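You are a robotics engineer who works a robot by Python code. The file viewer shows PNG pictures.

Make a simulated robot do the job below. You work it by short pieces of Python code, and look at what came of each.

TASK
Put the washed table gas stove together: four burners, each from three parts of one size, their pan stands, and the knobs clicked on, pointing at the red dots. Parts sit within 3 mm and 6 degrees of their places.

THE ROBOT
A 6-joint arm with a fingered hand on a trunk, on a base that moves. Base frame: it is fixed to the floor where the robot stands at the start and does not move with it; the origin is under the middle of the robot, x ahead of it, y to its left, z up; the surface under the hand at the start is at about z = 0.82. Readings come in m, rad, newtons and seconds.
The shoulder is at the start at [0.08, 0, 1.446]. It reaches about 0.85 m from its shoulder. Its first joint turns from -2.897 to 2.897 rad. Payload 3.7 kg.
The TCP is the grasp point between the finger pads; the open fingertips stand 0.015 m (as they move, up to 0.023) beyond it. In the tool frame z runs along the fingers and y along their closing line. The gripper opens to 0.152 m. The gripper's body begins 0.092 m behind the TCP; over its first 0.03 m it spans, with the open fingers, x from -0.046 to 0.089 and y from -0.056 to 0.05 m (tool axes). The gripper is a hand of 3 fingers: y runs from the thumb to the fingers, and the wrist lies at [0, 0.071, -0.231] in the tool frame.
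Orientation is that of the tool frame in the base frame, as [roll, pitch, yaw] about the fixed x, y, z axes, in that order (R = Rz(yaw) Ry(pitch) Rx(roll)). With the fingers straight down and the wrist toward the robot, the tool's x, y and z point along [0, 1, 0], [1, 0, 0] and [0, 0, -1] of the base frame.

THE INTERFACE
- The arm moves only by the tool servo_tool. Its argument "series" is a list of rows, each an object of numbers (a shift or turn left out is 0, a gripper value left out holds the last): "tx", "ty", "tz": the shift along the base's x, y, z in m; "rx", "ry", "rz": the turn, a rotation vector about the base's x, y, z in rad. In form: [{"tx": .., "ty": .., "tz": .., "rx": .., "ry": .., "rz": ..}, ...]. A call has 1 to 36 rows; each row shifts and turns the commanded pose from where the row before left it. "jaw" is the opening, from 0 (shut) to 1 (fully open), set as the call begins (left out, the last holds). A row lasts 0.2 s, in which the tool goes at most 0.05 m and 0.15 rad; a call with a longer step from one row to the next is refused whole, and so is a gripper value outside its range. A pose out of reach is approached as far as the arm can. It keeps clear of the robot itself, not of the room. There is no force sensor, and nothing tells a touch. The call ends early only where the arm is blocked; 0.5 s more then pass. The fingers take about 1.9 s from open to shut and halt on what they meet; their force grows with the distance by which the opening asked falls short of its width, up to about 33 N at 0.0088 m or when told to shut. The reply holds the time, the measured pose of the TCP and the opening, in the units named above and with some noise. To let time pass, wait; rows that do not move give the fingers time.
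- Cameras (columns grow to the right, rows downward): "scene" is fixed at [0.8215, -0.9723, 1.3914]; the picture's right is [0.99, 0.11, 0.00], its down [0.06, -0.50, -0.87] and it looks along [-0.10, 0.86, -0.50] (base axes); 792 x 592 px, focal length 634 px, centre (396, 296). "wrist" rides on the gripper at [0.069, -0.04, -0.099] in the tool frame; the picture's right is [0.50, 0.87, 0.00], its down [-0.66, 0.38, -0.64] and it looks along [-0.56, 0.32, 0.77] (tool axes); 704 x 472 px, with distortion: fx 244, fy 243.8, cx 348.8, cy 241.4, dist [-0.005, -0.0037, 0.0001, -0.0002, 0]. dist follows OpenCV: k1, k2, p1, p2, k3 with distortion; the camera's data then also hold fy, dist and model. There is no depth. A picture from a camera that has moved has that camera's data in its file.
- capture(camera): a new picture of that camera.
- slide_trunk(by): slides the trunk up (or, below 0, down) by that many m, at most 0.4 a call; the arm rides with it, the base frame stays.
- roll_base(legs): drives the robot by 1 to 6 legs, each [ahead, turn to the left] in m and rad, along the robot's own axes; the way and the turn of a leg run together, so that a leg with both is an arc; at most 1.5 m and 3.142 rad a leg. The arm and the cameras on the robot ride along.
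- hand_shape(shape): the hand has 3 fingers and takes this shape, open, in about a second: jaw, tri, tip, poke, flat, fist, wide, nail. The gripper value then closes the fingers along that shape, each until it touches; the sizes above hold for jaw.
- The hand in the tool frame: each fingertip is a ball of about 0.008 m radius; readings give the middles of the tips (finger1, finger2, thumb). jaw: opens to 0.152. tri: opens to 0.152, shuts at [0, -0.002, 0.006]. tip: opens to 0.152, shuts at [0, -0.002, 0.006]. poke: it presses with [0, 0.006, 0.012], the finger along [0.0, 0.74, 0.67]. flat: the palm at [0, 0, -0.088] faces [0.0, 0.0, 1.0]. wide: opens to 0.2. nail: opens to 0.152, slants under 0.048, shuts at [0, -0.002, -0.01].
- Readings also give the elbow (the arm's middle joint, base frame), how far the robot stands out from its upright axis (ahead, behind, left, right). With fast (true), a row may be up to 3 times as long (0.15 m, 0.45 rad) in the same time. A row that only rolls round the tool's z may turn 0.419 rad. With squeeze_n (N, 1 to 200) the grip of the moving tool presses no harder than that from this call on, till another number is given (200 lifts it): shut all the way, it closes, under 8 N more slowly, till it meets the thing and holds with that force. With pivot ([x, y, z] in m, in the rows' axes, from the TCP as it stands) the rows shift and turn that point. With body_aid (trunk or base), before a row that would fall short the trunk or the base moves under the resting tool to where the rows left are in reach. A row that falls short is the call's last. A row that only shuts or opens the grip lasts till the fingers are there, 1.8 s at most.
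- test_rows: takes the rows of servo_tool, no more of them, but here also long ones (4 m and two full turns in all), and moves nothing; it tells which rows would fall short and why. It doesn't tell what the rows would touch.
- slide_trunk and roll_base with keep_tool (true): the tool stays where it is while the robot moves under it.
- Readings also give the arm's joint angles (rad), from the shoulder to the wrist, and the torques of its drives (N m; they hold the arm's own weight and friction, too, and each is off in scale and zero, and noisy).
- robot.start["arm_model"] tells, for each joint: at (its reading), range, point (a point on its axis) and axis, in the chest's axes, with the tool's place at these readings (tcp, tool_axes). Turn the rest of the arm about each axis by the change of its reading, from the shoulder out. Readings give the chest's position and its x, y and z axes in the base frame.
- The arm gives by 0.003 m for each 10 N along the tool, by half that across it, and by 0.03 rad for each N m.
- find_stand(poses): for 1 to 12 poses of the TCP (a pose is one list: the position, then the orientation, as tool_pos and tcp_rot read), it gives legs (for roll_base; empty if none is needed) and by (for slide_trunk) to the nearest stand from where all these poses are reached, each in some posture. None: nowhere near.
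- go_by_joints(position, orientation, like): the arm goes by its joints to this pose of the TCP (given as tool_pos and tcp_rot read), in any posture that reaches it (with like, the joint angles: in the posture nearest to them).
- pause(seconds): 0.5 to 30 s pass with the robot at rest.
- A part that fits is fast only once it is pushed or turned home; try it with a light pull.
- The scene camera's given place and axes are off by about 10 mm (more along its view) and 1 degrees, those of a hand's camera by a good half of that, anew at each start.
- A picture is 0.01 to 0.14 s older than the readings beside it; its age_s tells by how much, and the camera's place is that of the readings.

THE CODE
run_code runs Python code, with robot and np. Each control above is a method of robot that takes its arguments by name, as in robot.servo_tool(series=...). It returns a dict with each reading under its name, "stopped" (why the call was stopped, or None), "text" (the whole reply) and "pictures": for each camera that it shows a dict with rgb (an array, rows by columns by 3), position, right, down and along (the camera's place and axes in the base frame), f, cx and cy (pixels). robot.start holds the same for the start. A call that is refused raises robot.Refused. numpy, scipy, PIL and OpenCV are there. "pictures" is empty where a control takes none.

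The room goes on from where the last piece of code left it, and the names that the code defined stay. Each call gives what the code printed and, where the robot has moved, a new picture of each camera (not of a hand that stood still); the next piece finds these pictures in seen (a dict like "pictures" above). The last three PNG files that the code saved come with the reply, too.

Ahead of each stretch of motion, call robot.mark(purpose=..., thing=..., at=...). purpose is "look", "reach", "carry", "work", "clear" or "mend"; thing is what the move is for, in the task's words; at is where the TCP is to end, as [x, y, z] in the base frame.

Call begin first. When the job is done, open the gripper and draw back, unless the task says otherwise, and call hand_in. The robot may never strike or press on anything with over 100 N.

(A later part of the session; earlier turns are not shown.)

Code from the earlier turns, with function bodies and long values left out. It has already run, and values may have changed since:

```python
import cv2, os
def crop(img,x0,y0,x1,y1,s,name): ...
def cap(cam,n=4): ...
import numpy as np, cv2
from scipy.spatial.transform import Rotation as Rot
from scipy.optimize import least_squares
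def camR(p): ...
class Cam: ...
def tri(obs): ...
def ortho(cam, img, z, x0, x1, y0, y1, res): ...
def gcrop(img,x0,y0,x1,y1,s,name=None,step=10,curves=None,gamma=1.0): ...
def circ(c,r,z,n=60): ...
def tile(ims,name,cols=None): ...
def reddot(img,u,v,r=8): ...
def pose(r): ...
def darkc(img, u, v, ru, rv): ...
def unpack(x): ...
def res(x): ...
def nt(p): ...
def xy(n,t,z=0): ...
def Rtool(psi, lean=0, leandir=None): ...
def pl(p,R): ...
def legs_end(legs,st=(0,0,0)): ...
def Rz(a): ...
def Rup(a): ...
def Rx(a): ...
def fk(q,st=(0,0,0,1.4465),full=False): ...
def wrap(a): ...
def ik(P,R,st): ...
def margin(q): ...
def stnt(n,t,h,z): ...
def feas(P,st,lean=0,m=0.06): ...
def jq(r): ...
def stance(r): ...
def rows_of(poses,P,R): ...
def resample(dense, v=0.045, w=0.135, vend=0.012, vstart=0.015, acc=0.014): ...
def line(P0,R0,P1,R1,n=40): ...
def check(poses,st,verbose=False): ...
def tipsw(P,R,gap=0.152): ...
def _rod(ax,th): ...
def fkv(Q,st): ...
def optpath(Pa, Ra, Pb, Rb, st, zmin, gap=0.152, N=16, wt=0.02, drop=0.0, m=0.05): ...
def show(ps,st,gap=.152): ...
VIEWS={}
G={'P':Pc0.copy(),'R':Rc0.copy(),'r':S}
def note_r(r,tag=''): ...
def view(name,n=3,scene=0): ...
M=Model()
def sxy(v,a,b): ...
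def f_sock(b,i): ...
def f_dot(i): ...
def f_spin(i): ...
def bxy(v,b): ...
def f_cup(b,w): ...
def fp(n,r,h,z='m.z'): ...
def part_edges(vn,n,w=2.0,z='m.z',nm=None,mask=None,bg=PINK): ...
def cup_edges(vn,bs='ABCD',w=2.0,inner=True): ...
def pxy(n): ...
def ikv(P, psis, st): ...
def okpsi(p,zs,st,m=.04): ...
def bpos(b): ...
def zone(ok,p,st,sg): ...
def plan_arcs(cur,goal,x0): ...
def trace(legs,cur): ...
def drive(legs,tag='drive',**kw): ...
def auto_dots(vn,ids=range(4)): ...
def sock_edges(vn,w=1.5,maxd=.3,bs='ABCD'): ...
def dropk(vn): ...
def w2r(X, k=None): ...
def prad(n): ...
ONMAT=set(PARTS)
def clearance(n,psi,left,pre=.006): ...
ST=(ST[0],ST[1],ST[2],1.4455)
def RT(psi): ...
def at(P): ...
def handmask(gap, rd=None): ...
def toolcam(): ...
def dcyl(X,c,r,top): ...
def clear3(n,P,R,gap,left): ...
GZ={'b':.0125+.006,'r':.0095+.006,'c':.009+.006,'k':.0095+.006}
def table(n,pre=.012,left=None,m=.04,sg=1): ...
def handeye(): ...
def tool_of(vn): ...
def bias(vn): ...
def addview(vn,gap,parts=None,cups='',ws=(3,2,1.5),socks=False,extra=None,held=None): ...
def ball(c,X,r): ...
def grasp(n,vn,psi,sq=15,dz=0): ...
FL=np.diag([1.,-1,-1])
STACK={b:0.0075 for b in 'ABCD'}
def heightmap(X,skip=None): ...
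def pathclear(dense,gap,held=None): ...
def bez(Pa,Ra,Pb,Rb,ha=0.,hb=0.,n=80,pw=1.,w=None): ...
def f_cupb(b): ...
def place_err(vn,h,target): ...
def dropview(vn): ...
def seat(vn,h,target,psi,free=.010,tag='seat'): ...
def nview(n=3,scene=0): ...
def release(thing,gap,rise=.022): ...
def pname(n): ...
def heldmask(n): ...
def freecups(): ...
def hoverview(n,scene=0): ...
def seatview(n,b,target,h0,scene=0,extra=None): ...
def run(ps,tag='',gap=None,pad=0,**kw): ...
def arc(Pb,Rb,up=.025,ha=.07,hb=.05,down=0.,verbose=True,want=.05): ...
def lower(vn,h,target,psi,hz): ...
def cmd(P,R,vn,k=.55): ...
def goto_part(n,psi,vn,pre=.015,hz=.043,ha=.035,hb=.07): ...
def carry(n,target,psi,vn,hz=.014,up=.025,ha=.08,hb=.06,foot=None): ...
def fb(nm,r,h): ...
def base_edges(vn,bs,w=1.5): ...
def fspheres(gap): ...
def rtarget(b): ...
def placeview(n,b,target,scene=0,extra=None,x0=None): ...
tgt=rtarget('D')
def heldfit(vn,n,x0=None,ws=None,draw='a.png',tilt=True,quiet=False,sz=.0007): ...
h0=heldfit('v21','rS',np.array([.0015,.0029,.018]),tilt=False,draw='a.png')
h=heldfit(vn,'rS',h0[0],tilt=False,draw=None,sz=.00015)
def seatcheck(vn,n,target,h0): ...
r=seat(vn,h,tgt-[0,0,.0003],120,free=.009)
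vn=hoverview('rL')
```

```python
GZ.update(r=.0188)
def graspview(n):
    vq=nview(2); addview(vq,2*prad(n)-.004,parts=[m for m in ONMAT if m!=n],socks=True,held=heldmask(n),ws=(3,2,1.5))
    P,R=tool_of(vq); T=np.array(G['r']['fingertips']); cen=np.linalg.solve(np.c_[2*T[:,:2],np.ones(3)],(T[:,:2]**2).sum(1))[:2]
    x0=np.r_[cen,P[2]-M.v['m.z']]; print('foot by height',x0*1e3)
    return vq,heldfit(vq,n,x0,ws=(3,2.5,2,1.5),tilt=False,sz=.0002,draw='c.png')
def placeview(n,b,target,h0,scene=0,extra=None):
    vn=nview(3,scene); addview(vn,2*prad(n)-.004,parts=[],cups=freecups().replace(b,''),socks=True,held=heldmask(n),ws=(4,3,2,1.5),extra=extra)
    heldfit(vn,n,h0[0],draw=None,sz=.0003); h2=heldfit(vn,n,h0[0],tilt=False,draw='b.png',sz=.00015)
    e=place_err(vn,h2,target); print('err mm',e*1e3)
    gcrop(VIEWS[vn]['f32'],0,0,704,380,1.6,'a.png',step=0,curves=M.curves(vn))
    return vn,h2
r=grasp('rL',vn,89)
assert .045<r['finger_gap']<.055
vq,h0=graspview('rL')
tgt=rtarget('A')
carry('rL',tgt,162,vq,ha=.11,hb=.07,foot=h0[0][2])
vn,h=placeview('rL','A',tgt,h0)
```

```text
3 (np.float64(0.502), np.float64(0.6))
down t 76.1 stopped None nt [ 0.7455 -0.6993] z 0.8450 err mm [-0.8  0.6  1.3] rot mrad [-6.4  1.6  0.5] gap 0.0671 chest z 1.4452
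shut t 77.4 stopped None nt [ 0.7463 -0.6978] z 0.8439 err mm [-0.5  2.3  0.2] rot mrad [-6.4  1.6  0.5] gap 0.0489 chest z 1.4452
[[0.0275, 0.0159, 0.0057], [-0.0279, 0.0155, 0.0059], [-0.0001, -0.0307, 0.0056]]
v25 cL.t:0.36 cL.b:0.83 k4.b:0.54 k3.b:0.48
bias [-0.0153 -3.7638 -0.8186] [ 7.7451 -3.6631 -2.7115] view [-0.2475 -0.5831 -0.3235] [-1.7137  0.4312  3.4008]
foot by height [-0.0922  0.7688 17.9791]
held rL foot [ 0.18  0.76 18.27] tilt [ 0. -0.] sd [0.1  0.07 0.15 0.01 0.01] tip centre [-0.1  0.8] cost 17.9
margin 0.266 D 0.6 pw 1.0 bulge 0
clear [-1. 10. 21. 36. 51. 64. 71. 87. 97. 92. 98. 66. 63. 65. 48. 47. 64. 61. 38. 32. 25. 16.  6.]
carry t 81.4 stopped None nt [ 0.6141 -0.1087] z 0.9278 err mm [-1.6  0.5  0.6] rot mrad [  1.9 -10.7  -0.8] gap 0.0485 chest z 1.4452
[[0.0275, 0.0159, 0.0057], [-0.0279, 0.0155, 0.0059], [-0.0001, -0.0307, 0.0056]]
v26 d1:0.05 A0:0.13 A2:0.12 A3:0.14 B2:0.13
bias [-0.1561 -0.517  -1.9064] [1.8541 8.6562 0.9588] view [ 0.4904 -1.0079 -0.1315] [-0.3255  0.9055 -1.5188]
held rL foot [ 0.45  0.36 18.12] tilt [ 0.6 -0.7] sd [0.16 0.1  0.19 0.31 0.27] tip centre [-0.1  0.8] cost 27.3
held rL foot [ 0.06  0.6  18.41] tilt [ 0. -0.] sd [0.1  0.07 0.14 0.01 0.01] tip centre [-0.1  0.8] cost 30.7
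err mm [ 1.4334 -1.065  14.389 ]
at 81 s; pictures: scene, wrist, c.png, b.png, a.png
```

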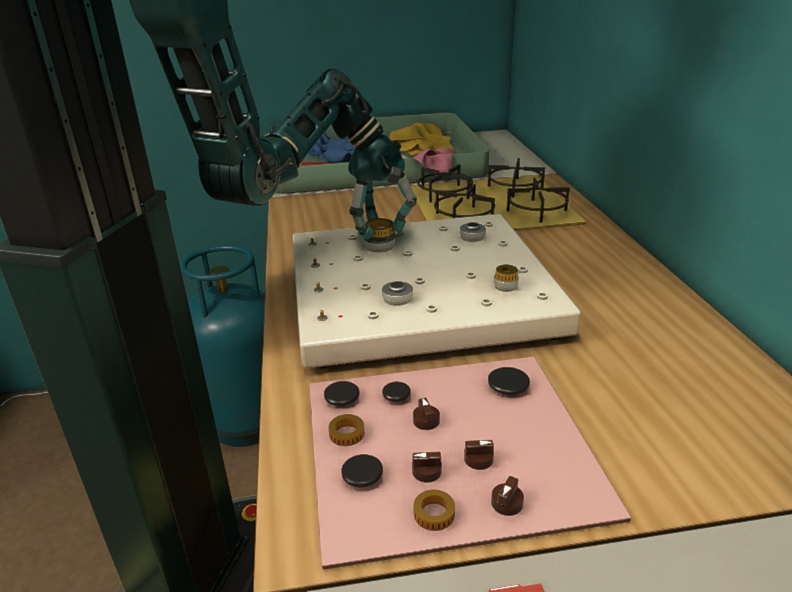

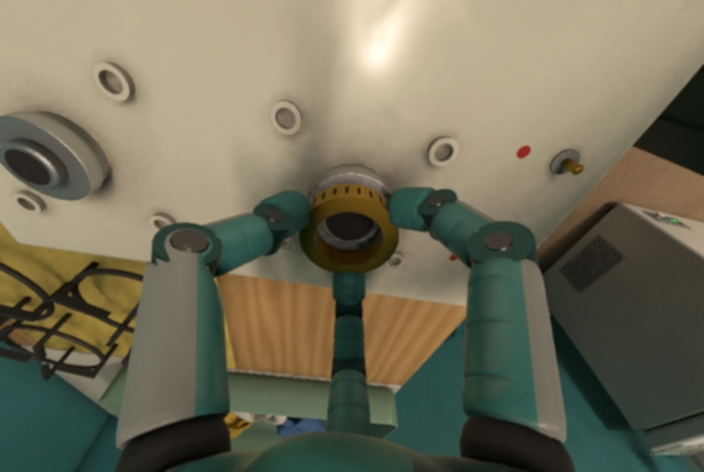

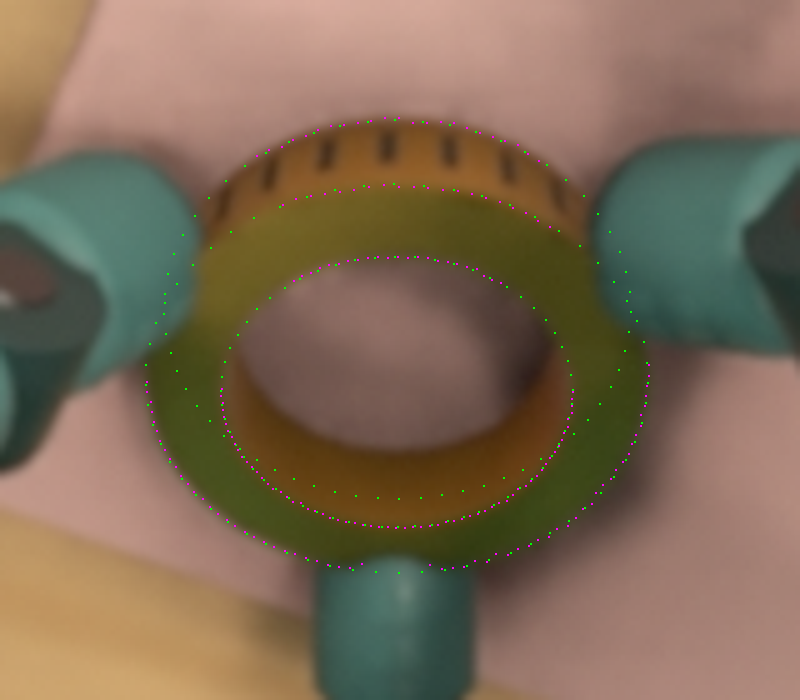

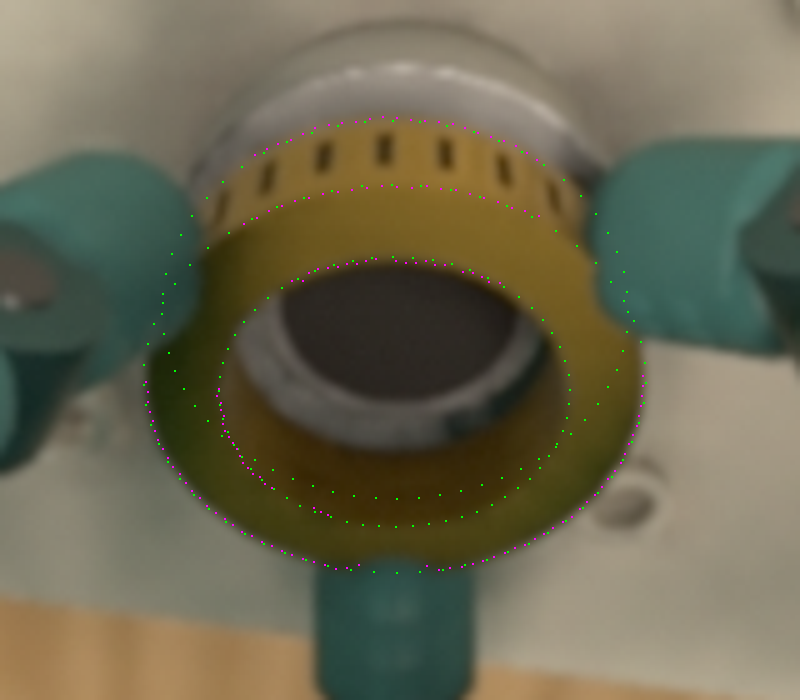

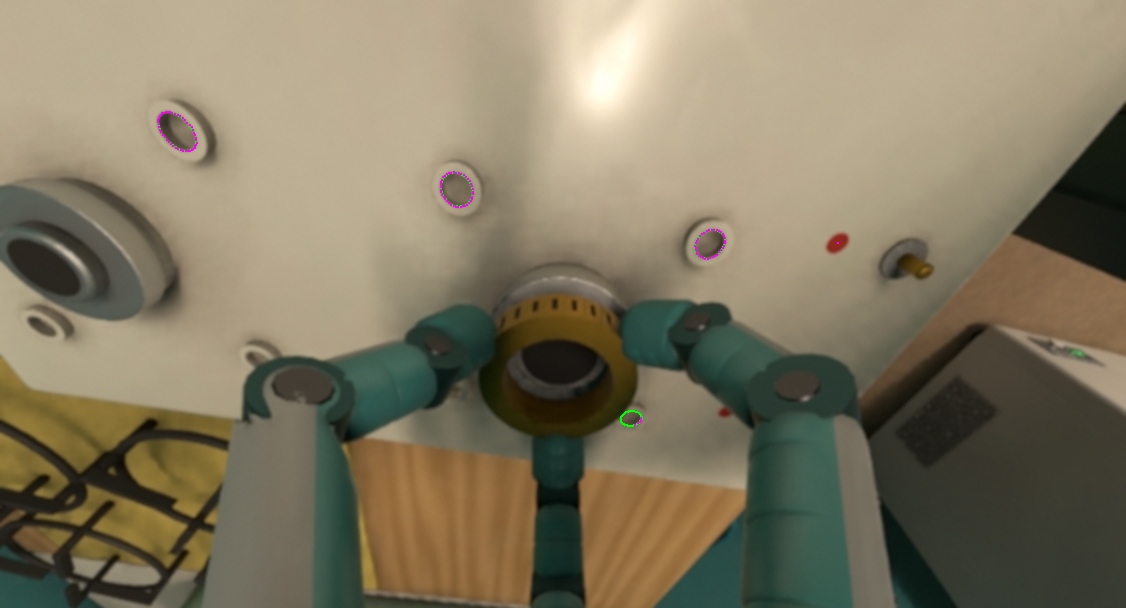

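```python
r=seat(vn,h,tgt-[0,0,.0005],162,free=.009); print(r['fingertips'])
vn,e,e2,tl=seatview('rL','A',tgt,h)
assert np.hypot(*e[:2])<.002 and abs(e2[2])<.0015 and tl<2.5
release('large burner ring',2*prad('rL')+.014,rise=.026); STACK['A']=.031
goto_part('rM2',92,vn,ha=.05,hb=.10)
vn=hoverview('rM2')
```

```text
3 (np.float64(0.395), np.float64(0.453)) move [ -0.9959   0.7311 -14.7385]
seat t 82.3 stopped None nt [ 0.6143 -0.1076] z 0.9132 err mm [-0.7  0.9  0.8] rot mrad [ 3.6 -5.2  0.1] gap 0.0485 chest z 1.4453
[[0.0275, 0.0159, 0.0057], [-0.0279, 0.0155, 0.0059], [-0.0001, -0.0307, 0.0056]]
v27 d1:0.02 A0:0.26 A1:0.12 A2:0.13 A3:0.13 B2:0.12
bias [-0.3799 -0.211  -2.8801] [-1.8227  5.3158  1.1694] view [-0.0556  0.4924 -0.2808] [-0.2204 -0.1814  0.1997]
held rL foot [-0.1   0.69 18.65] tilt [ 0.1 -0.5] sd [0.16 0.12 0.21 0.31 0.3 ] tip centre [-0.1  0.8] cost 15.2
held rL foot [-0.32  0.81 18.83] tilt [ 0. -0.] sd [0.12 0.09 0.19 0.01 0.01] tip centre [-0.1  0.8] cost 15.3
SEATED err mm [ 0.4175 -0.4481  0.3886] tilt 0.2 | level fit [ 0.301  -0.226   0.2169]
release t 84.9 stopped None nt [ 0.6145 -0.107 ] z 0.9380 err mm [-0.7  1.5 -0.4] rot mrad [ 3.6 -5.2  0.1] gap 0.069 chest z 1.4452
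[[0.037, 0.0207, 0.006], [-0.0365, 0.0209, 0.0061], [0.0003, -0.0424, 0.0058]]
margin 0.059 D 0.49 pw 1.0 bulge 0
clear [16. 18. 24. 29. 33. 61. 62. 44. 43. 42. 57. 59. 76. 98. 62. 53. 58. 37. 40. 34.]
hover t 88.5 stopped None nt [ 0.5879 -0.6979] z 0.8677 err mm [-0.2  0.4  0. ] rot mrad [-3.4  1.6  0.1] gap 0.0608 chest z 1.4452
[[0.0331, 0.0192, 0.0064], [-0.0326, 0.0189, 0.0062], [-0.0002, -0.0388, 0.0061]]
v28 rM1.t:0.12 rM1.b:0.12 rM1.i:0.13 rM1.j:0.25 k2.b:0.13 cM2.t:0.12 cM2.b:0.14 rM2.t:0.12 rM2.b:0.13 rM2.i:0.38 rM2.j:0.25 cM1.t:0.24 cM1.b:0.24 cL.t:0.14 cL.b:0.24 k4.b:0.12 k3.b:0.12
bias [-1.1768 -0.5339 -1.5829] [ 5.3723 -2.5108  0.246 ] view [ 0.0169  1.0382 -0.6514] [-2.6867  1.5426 -0.1378]
offset [-1.5275  0.7301]
at 89 s; pictures: scene, wrist, b.png, a.png
```

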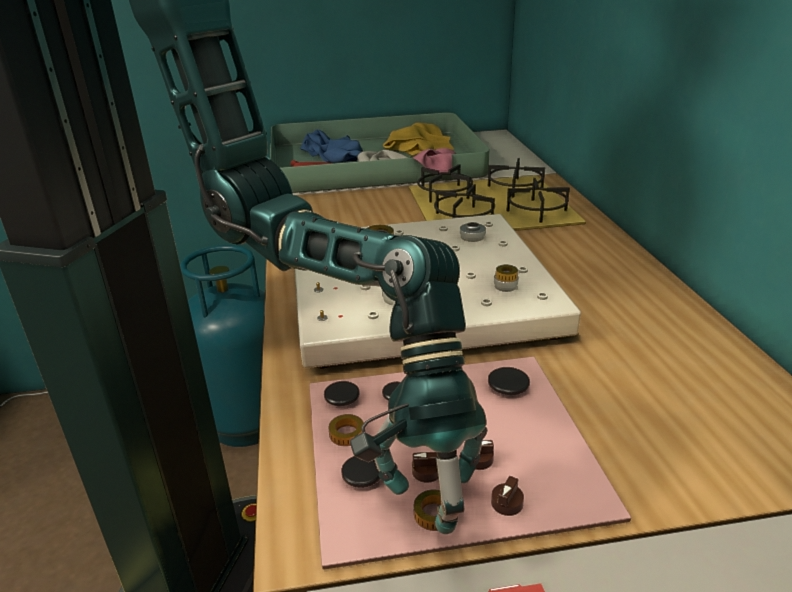

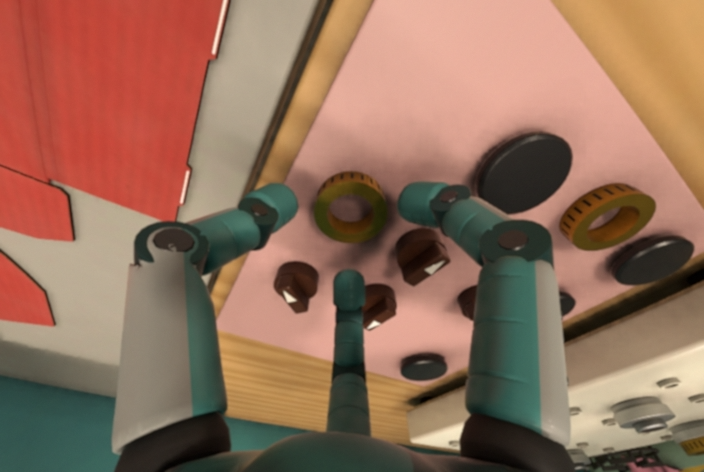

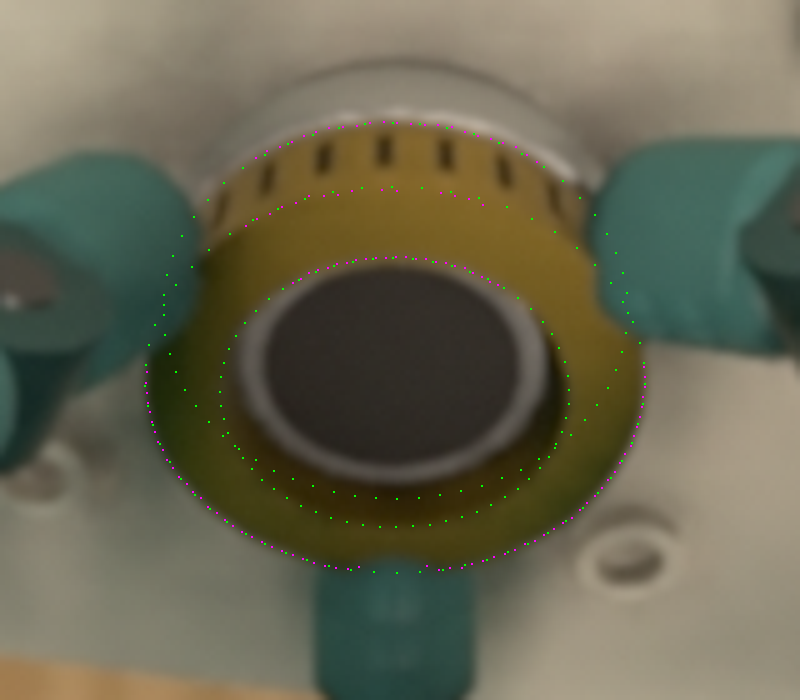

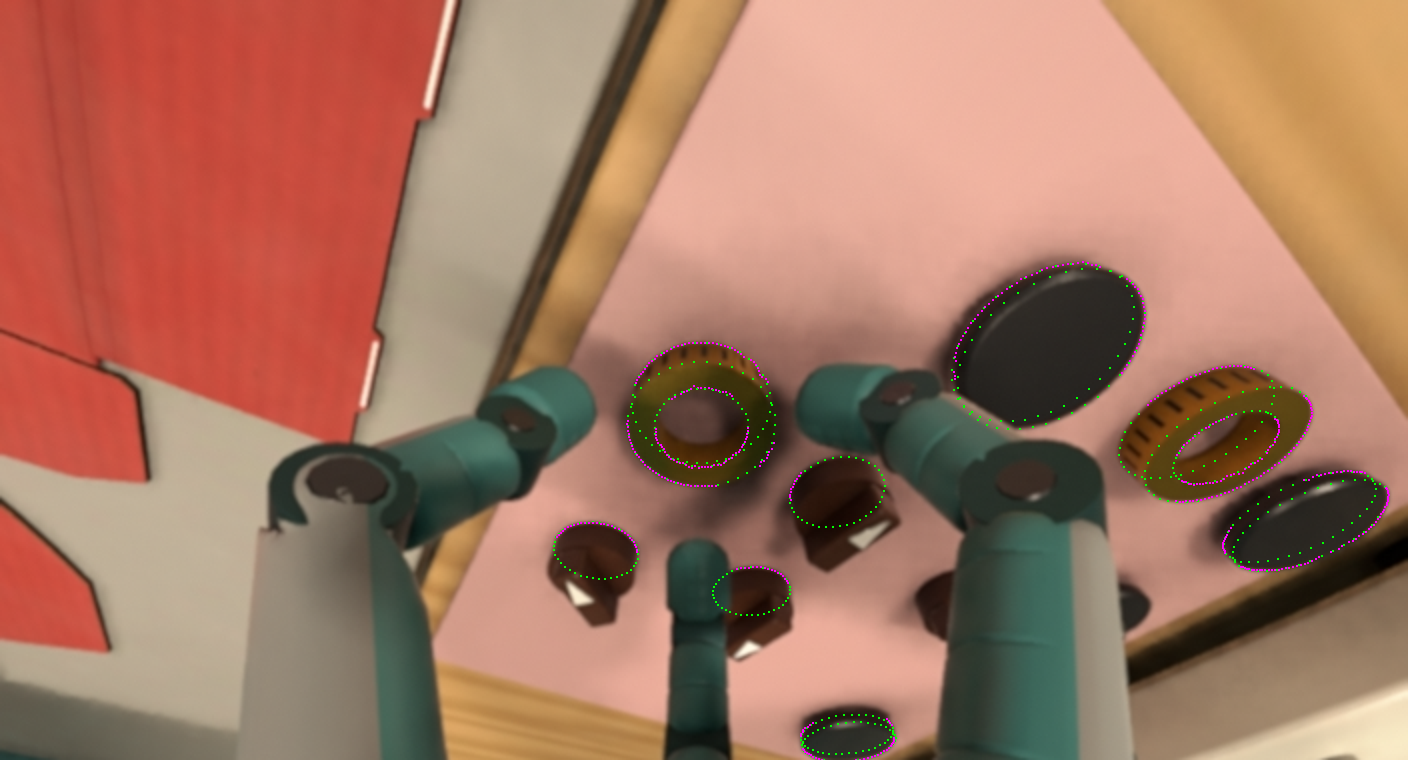

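```python
r=grasp('rM2',vn,92)
assert .036<r['finger_gap']<.046
vq,h0=graspview('rM2')
tgt=rtarget('B')
carry('rM2',tgt,135,vq,ha=.11,hb=.07,foot=h0[0][2])
vn,h=placeview('rM2','B',tgt,h0)
os.remove('c.png')
```

```text
3 (np.float64(0.451), np.float64(0.509))
down t 89.6 stopped None nt [ 0.5861 -0.6984] z 0.8431 err mm [-0.8 -0.9 -0.4] rot mrad [-4.6  4.1  2.3] gap 0.0608 chest z 1.4452
shut t 90.9 stopped None nt [ 0.5861 -0.6985] z 0.8427 err mm [-0.8 -1.  -0.8] rot mrad [-4.6  4.1  2.3] gap 0.0414 chest z 1.4452
[[0.0253, 0.0159, 0.006], [-0.0248, 0.0149, 0.0061], [0.0003, -0.0275, 0.0058]]
v29 rM1.t:0.12 rM1.b:0.13 rM1.i:0.12 rM1.j:0.25 k2.b:0.12 cM2.t:0.13 cM2.b:0.13 cM1.t:0.13 cM1.b:0.20 cS.t:0.38 cS.b:0.09 cL.t:0.24 cL.b:0.51 k4.b:0.12 k3.b:0.13
bias [-1.1286  0.1104 -1.8695] [ 6.7969 -5.584  -1.1164] view [0.4018 0.7037 0.2759] [-1.5571  0.069   1.277 ]
foot by height [ 0.5321  1.2668 19.0182]
held rM2 foot [ 0.05  1.78 18.88] tilt [ 0. -0.] sd [0.11 0.08 0.16 0.01 0.01] tip centre [0.5 1.3] cost 30.3
margin 0.217 D 0.57 pw 1.0 bulge 0
clear [ -2.   9.  20.  35.  50.  35.  47.  58.  67.  75. 111.  74.  63.  65.  66.  51.  58.  61.  44.  32.  24.  16.   6.]
carry t 95.2 stopped None nt [ 0.794  -0.1101] z 0.9248 err mm [-0.1 -1.6 -2.6] rot mrad [ 1.1 -0.6  1.2] gap 0.0417 chest z 1.4452
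[[0.0248, 0.0138, 0.0051], [-0.0249, 0.0136, 0.0048], [0.0003, -0.0275, 0.0058]]
v30 A3:0.13 B1:0.33 B2:0.12 B3:0.12
bias [0.7704 1.7373 0.8588] [ 0.3837 -0.3799  0.5599] view [ 0.3642 -0.0945 -0.3328] [ 1.2851 -1.222  -1.4294]
held rM2 foot [ 0.33  1.01 17.93] tilt [ 0.4 -0.2] sd [0.22 0.15 0.27 0.4  0.32] tip centre [0.  0.6] cost 32.8
held rM2 foot [ 0.01  1.17 18.31] tilt [ 0. -0.] sd [0.14 0.11 0.21 0.01 0.01] tip centre [0.  0.6] cost 36.2
err mm [-0.4867 -2.483  11.8918]
at 95 s; pictures: scene, wrist, b.png, a.png
```

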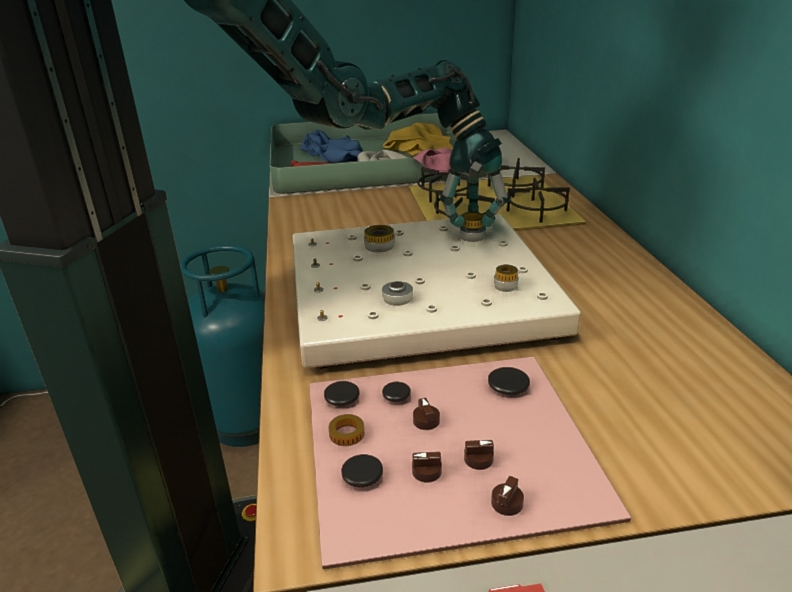

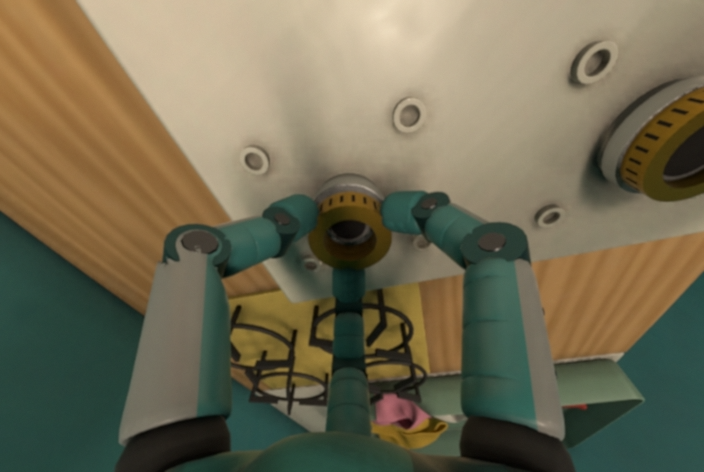

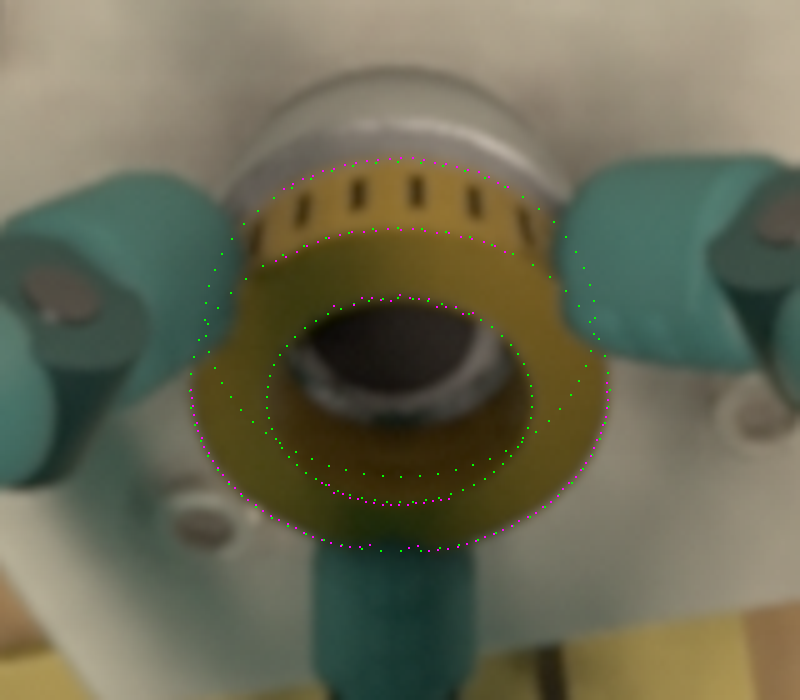

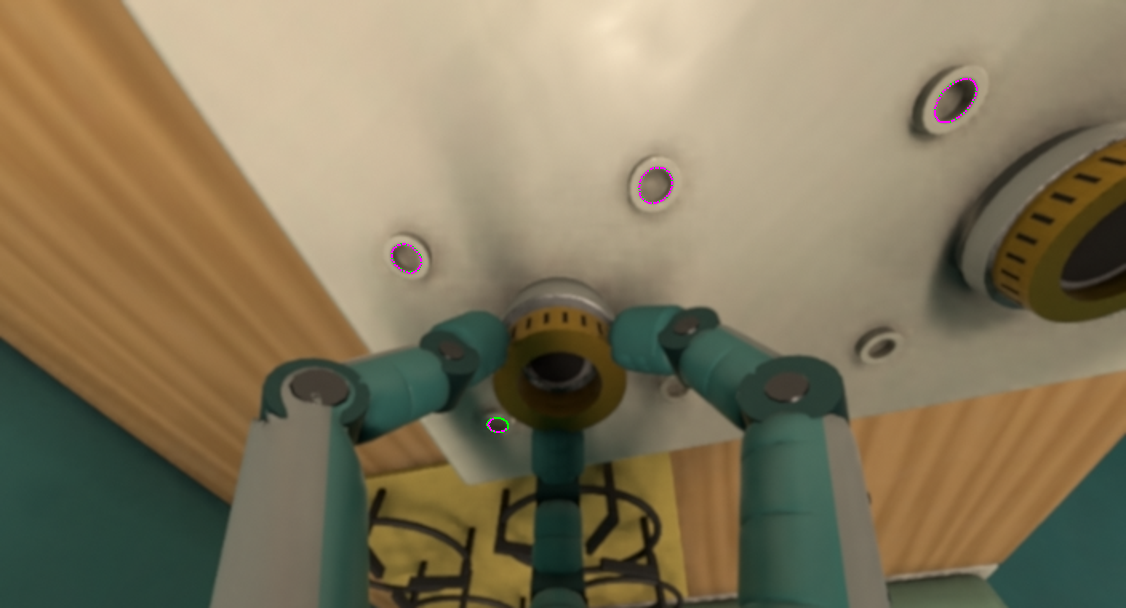

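```python
r=seat(vn,h,tgt-[0,0,.0005],135,free=.009); print(r['fingertips'])
vn,e,e2,tl=seatview('rM2','B',tgt,h)
assert np.hypot(*e[:2])<.002 and abs(e2[2])<.0018 and tl<2.5
release('medium burner ring',2*prad('rM2')+.015,rise=.026); STACK['B']=.031
goto_part('rM1',65,vn,ha=.04,hb=.12)
vn=hoverview('rM1')
```

```text
3 (np.float64(0.534), np.float64(0.58)) move [  0.0592   1.4458 -13.4842]
seat t 96.3 stopped None nt [ 0.795  -0.1067] z 0.9129 err mm [-0.3  0.4 -1. ] rot mrad [-3.2 -4.2 -0.9] gap 0.0417 chest z 1.4452
[[0.0248, 0.0138, 0.0051], [-0.0249, 0.0136, 0.0048], [0.0003, -0.0275, 0.0058]]
v31 A3:0.12 B1:0.26 B2:0.12 B3:0.12
bias [ 0.3821 -0.8068 -1.0123] [5.5687 3.5403 0.8421] view [-0.5675 -0.4938 -1.2025] [-0.1565 -0.2404 -0.6498]
held rM2 foot [-0.05  1.23 18.35] tilt [0.3 0.1] sd [0.16 0.12 0.19 0.4  0.32] tip centre [0.  0.6] cost 26.6
held rM2 foot [-0.06  1.3  18.38] tilt [0. 0.] sd [0.12 0.09 0.17 0.01 0.01] tip centre [0.  0.6] cost 26.1
SEATED err mm [0.0233 1.4419 0.228 ] tilt 0.6 | level fit [-0.031   1.4818  0.2047]
release t 98.7 stopped None nt [ 0.7952 -0.1074] z 0.9408 err mm [ 0.1 -0.2  0.9] rot mrad [-2.3 -4.6 -0.9] gap 0.0604 chest z 1.4452
[[0.0334, 0.0192, 0.0057], [-0.0334, 0.0195, 0.0063], [0.0006, -0.0379, 0.006]]
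margin 0.046 D 0.567 pw 0.77 bulge 0.03
clear [18. 24. 24. 28. 32. 41. 63. 65. 65. 64. 43. 50. 54. 48. 72. 82. 66. 53. 45. 37.]
hover t 102.0 stopped None nt [ 0.5027 -0.5483] z 0.8677 err mm [-2.3  0.1 -0.2] rot mrad [-4.1  2.3  2. ] gap 0.0605 chest z 1.4452
[[0.0334, 0.0192, 0.0057], [-0.0334, 0.0195, 0.0063], [0.0006, -0.0379, 0.006]]
v32 d3:0.11 rM1.t:0.12 rM1.b:0.13 rM1.i:0.25 rM1.j:0.24 k2.b:0.12 cM2.b:0.09 k1.b:0.25 cM1.b:0.26 cS.t:0.25 cS.b:0.12 cL.t:0.14 cL.b:0.18 k3.b:0.12
bias [ 0.8481 -0.7408 -1.8155] [ 2.7954 -4.708  -0.6588] view [ 0.1234  0.7441 -0.274 ] [ 1.7143  1.3036 -2.2796]
offset [ 1.1317 -0.2038]
at 102 s; pictures: scene, wrist, b.png, a.png
```

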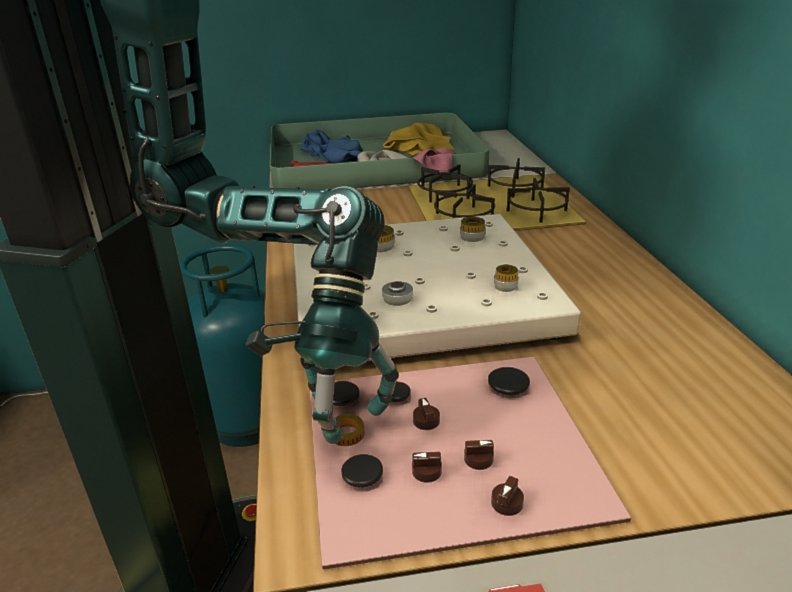

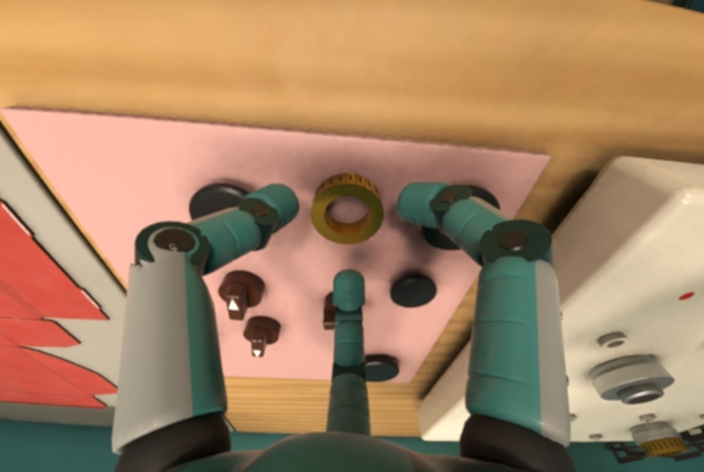

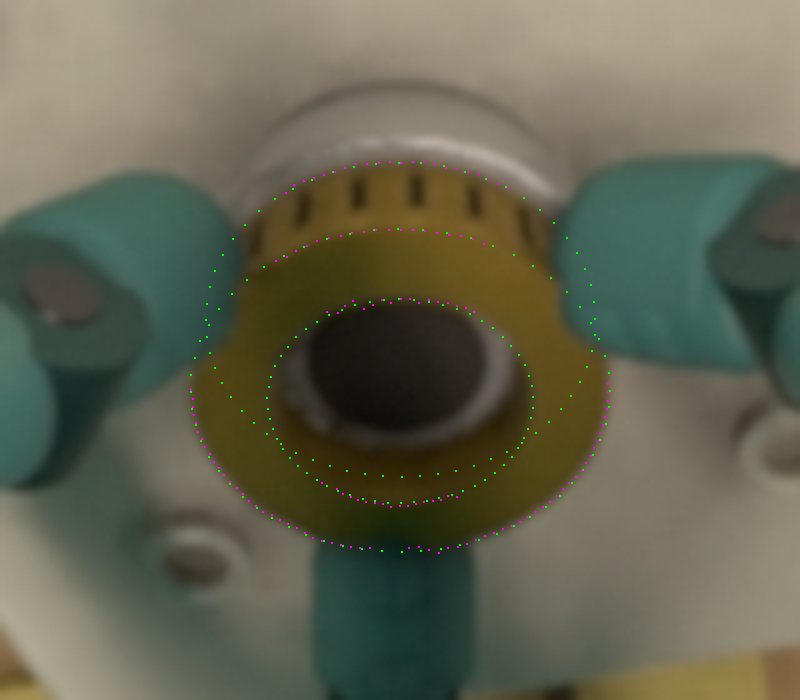

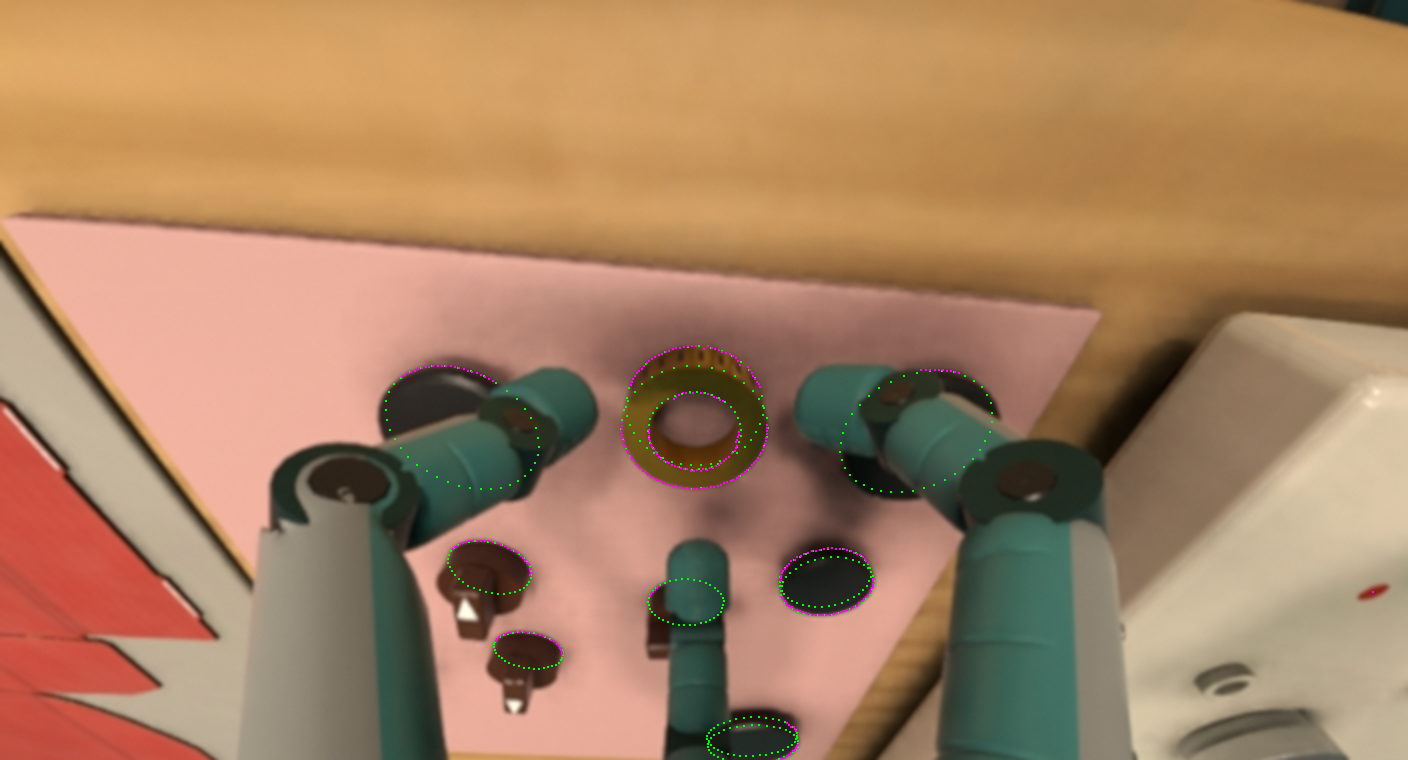

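```python
for a in (60,65,70,75,80):
    P=pxy('cM1')+[0,0,.845]; ps_=[(G['P']+[0,0,.01],G['R']),(P+[0,0,.05],RT(a)),(P,RT(a))]
    print(a,ik(P,RT(a),ST)[0][0].round(2),clear3('cM1',P,RT(a),.062,ONMAT-{'rM1'}),robot.test_rows(series=rows_of(ps_,G['P'],G['R']))['text'][:90].replace('\n',' '))
r=grasp('rM1',vn,65)
assert .036<r['finger_gap']<.046
vq,h0=graspview('rM1')
tgt=rtarget('C')
carry('rM1',tgt,125,vq,ha=.10,hb=.06,foot=h0[0][2])
vn,h=placeview('rM1','C',tgt,h0)
os.remove('c.png')
```

```text
60 [-0.17 -0.31  1.88 -0.68 -1.74 -1.37] (np.float64(0.0004939042405477344), 'stove') every row is in reach fingertips at the last pose, as now bent (base frame): [[0.595, -0.2
65 [-0.17 -0.33  1.9  -0.69 -1.69 -1.43] (np.float64(0.002893294512971073), 'stove') every row is in reach fingertips at the last pose, as now bent (base frame): [[0.593, -0.2
70 [-0.18 -0.34  1.91 -0.7  -1.63 -1.49] (np.float64(0.005781772129152651), 'stove') every row is in reach fingertips at the last pose, as now bent (base frame): [[0.591, -0.2
75 [-0.18 -0.36  1.92 -0.7  -1.57 -1.55] (np.float64(0.009119251296315252), 'stove') every row is in reach fingertips at the last pose, as now bent (base frame): [[0.589, -0.2
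80 [-0.18 -0.38  1.93 -0.7  -1.51 -1.61] (np.float64(0.012857412965310552), 'stove') would fall short: row 2, 3 (row 2: the arm would meet the robot's body; short by 0.007 m a
3 (np.float64(0.057), np.float64(0.429))
down t 103.0 stopped None nt [ 0.5047 -0.5487] z 0.8435 err mm [-0.8  0.4 -0. ] rot mrad [-4.8  2.8  5.1] gap 0.0605 chest z 1.4452
shut t 103.9 stopped None nt [ 0.5047 -0.5491] z 0.8441 err mm [-0.7 -0.   0.6] rot mrad [-7.6  4.2  4.1] gap 0.0422 chest z 1.4451
[[0.0269, 0.0151, 0.0063], [-0.0267, 0.0148, 0.0063], [-0.0003, -0.028, 0.0056]]
v33 k2.b:0.14 cM2.t:0.13 k1.b:0.09 cM1.t:0.11 cS.t:0.26 cS.b:0.14 cL.t:0.23 cL.b:0.24 k3.b:0.14
bias [-0.0231 -0.3577 -1.5718] [ 4.4284 -7.9509 -4.3646] view [-0.0437  0.2366 -0.047 ] [-0.0117  2.7614  0.4139]
foot by height [ 0.1734  1.8341 18.7262]
held rM1 foot [ 0.16  1.57 18.52] tilt [-0.  0.] sd [0.11 0.09 0.17 0.01 0.01] tip centre [0.2 1.8] cost 25.4
margin 0.054 D 0.429 pw 0.77 bulge 0.03
clear [-1. 10. 21. 35. 48. 61. 65. 69. 77. 85. 91. 96. 62. 58. 59. 59. 45. 37. 33. 28. 22. 15.  6.]
carry t 106.7 stopped None nt [ 0.614  -0.3075] z 0.9270 err mm [-1.8  0.7 -0.4] rot mrad [-1.5 -4.1  5.1] gap 0.0414 chest z 1.4451
[[0.0252, 0.0152, 0.0052], [-0.0254, 0.0146, 0.0045], [-0.0004, -0.0255, 0.0064]]
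v34 d3:0.06 C2:0.50 C3:0.12
bias [ 0.7866 -0.3635 -1.0792] [ 3.1646  2.7795 -3.6636] view [-0.3252 -0.6454  0.3074] [-0.6825  0.0841  0.338 ]
held rM1 foot [ 0.91  1.47 16.99] tilt [ 0.6 -0.7] sd [0.21 0.14 0.25 0.37 0.32] tip centre [0.  2.6] cost 33.9
held rM1 foot [ 0.25  1.88 17.69] tilt [ 0. -0.] sd [0.14 0.1  0.21 0.01 0.01] tip centre [0.  2.6] cost 43.4
err mm [-1.0009  0.2057 14.4026]
at 107 s; pictures: scene, wrist, b.png, a.png
```

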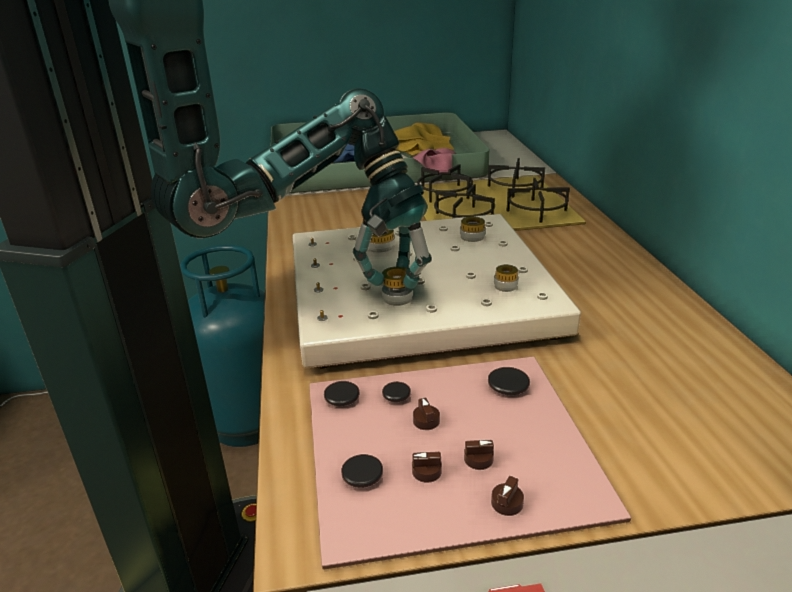

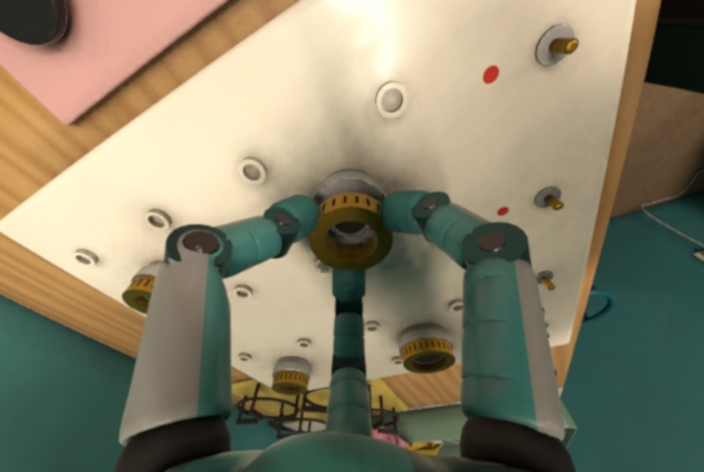

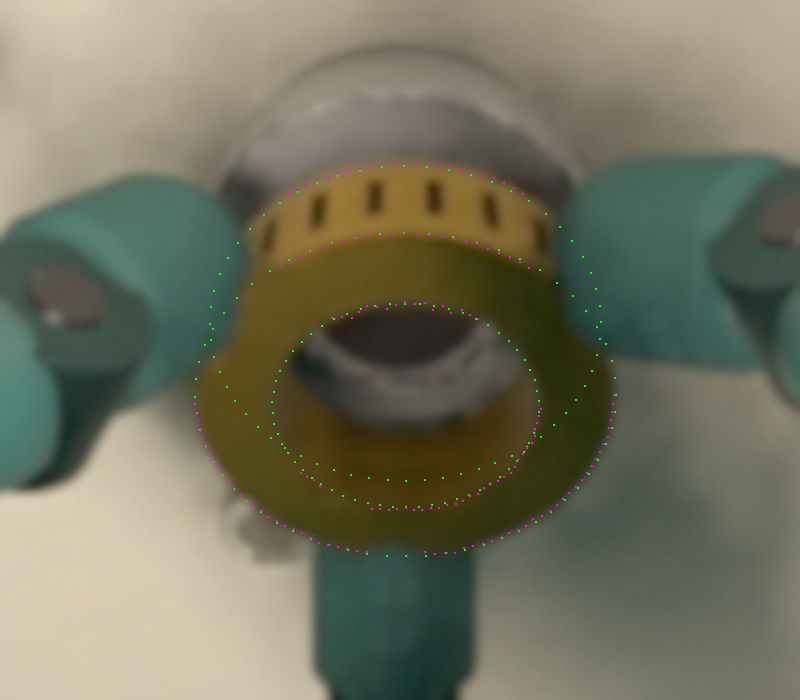

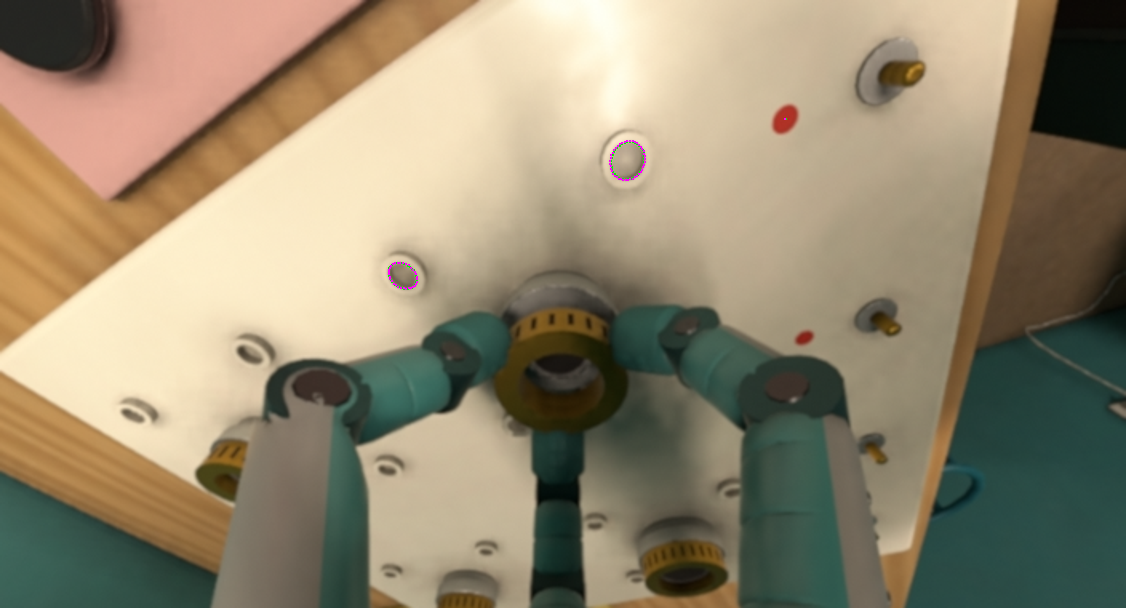

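```python
r=seat(vn,h,tgt-[0,0,.0003],125,free=.009); print(r['fingertips'])
vn,e,e2,tl=seatview('rM1','C',tgt,h)
assert np.hypot(*e[:2])<.002 and abs(e2[2])<.0018 and tl<2.5
release('medium burner ring',2*prad('rM1')+.015,rise=.026); STACK['C']=.031
table('cL')
goto_part('cL',100,vn,ha=.02,hb=.08)
vn=hoverview('cL',scene=4)
```

```text
3 (np.float64(0.156), np.float64(0.39)) move [  0.6767  -0.104  -14.8457]
seat t 107.6 stopped None nt [ 0.6162 -0.3092] z 0.9135 err mm [ 0.1 -0.2  1. ] rot mrad [-0.4 -3.9  2.2] gap 0.0414 chest z 1.4451
[[0.0252, 0.0152, 0.0052], [-0.0254, 0.0146, 0.0045], [-0.0004, -0.0255, 0.0064]]
v35 d3:0.07 C1:0.13 C2:0.38 C3:0.12
bias [-0.5221 -0.3053 -2.4926] [ 1.2719  3.4698 -2.9078] view [-0.3816  0.1245  1.0169] [0.8433 0.0668 0.7306]
held rM1 foot [ 0.4   1.69 17.68] tilt [ 0.2 -0.7] sd [0.17 0.12 0.2  0.38 0.3 ] tip centre [0.  2.6] cost 15.7
held rM1 foot [ 0.04  1.85 17.92] tilt [ 0. -0.] sd [0.13 0.1  0.2  0.01 0.01] tip centre [0.  2.6] cost 21.3
SEATED err mm [ 1.0383 -0.1467  0.9881] tilt 0.6 | level fit [1.1297 0.2281 0.7439]
release t 110.0 stopped None nt [ 0.6146 -0.3084] z 0.9411 err mm [-1.6  0.1  2.6] rot mrad [-2.7 -8.5  2.2] gap 0.0619 chest z 1.4451
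[[0.0333, 0.0191, 0.0057], [-0.0331, 0.0183, 0.0057], [-0.0001, -0.0387, 0.0067]]
cL 60:17 65:20 70:23 75:26 80:30 85:35 90:39 95:35 100:30 105:26 110:23 115:20 120:17 125:14 130:12 135:11 140:10 145:9 150:9
margin 0.172 D 0.51 pw 1.0 bulge 0
clear [37. 40. 22. 24. 25. 25. 46. 45. 44. 42. 39. 35. 31. 26. 26. 44. 49. 46. 36. 32.]
hover t 112.1 stopped None nt [ 0.74   -0.4958] z 0.8674 err mm [-0.3 -1.5 -0.7] rot mrad [-2.8 -1.6  3.5] gap 0.0722 chest z 1.4451
[[0.0384, 0.0218, 0.0057], [-0.0376, 0.0218, 0.0058], [-0.0002, -0.0443, 0.007]]
v36 cL.t:0.14 cL.b:0.26 C3:0.31
bias [-1.0128  0.7681 -0.9207] [ 1.2627 -1.1542 -4.4181] view [-0.0293  0.1668  0.5306] [0.9206 0.0255 2.137 ]
offset [-0.9793  0.8398]
at 112 s; pictures: scene, wrist, b.png, a.png
```

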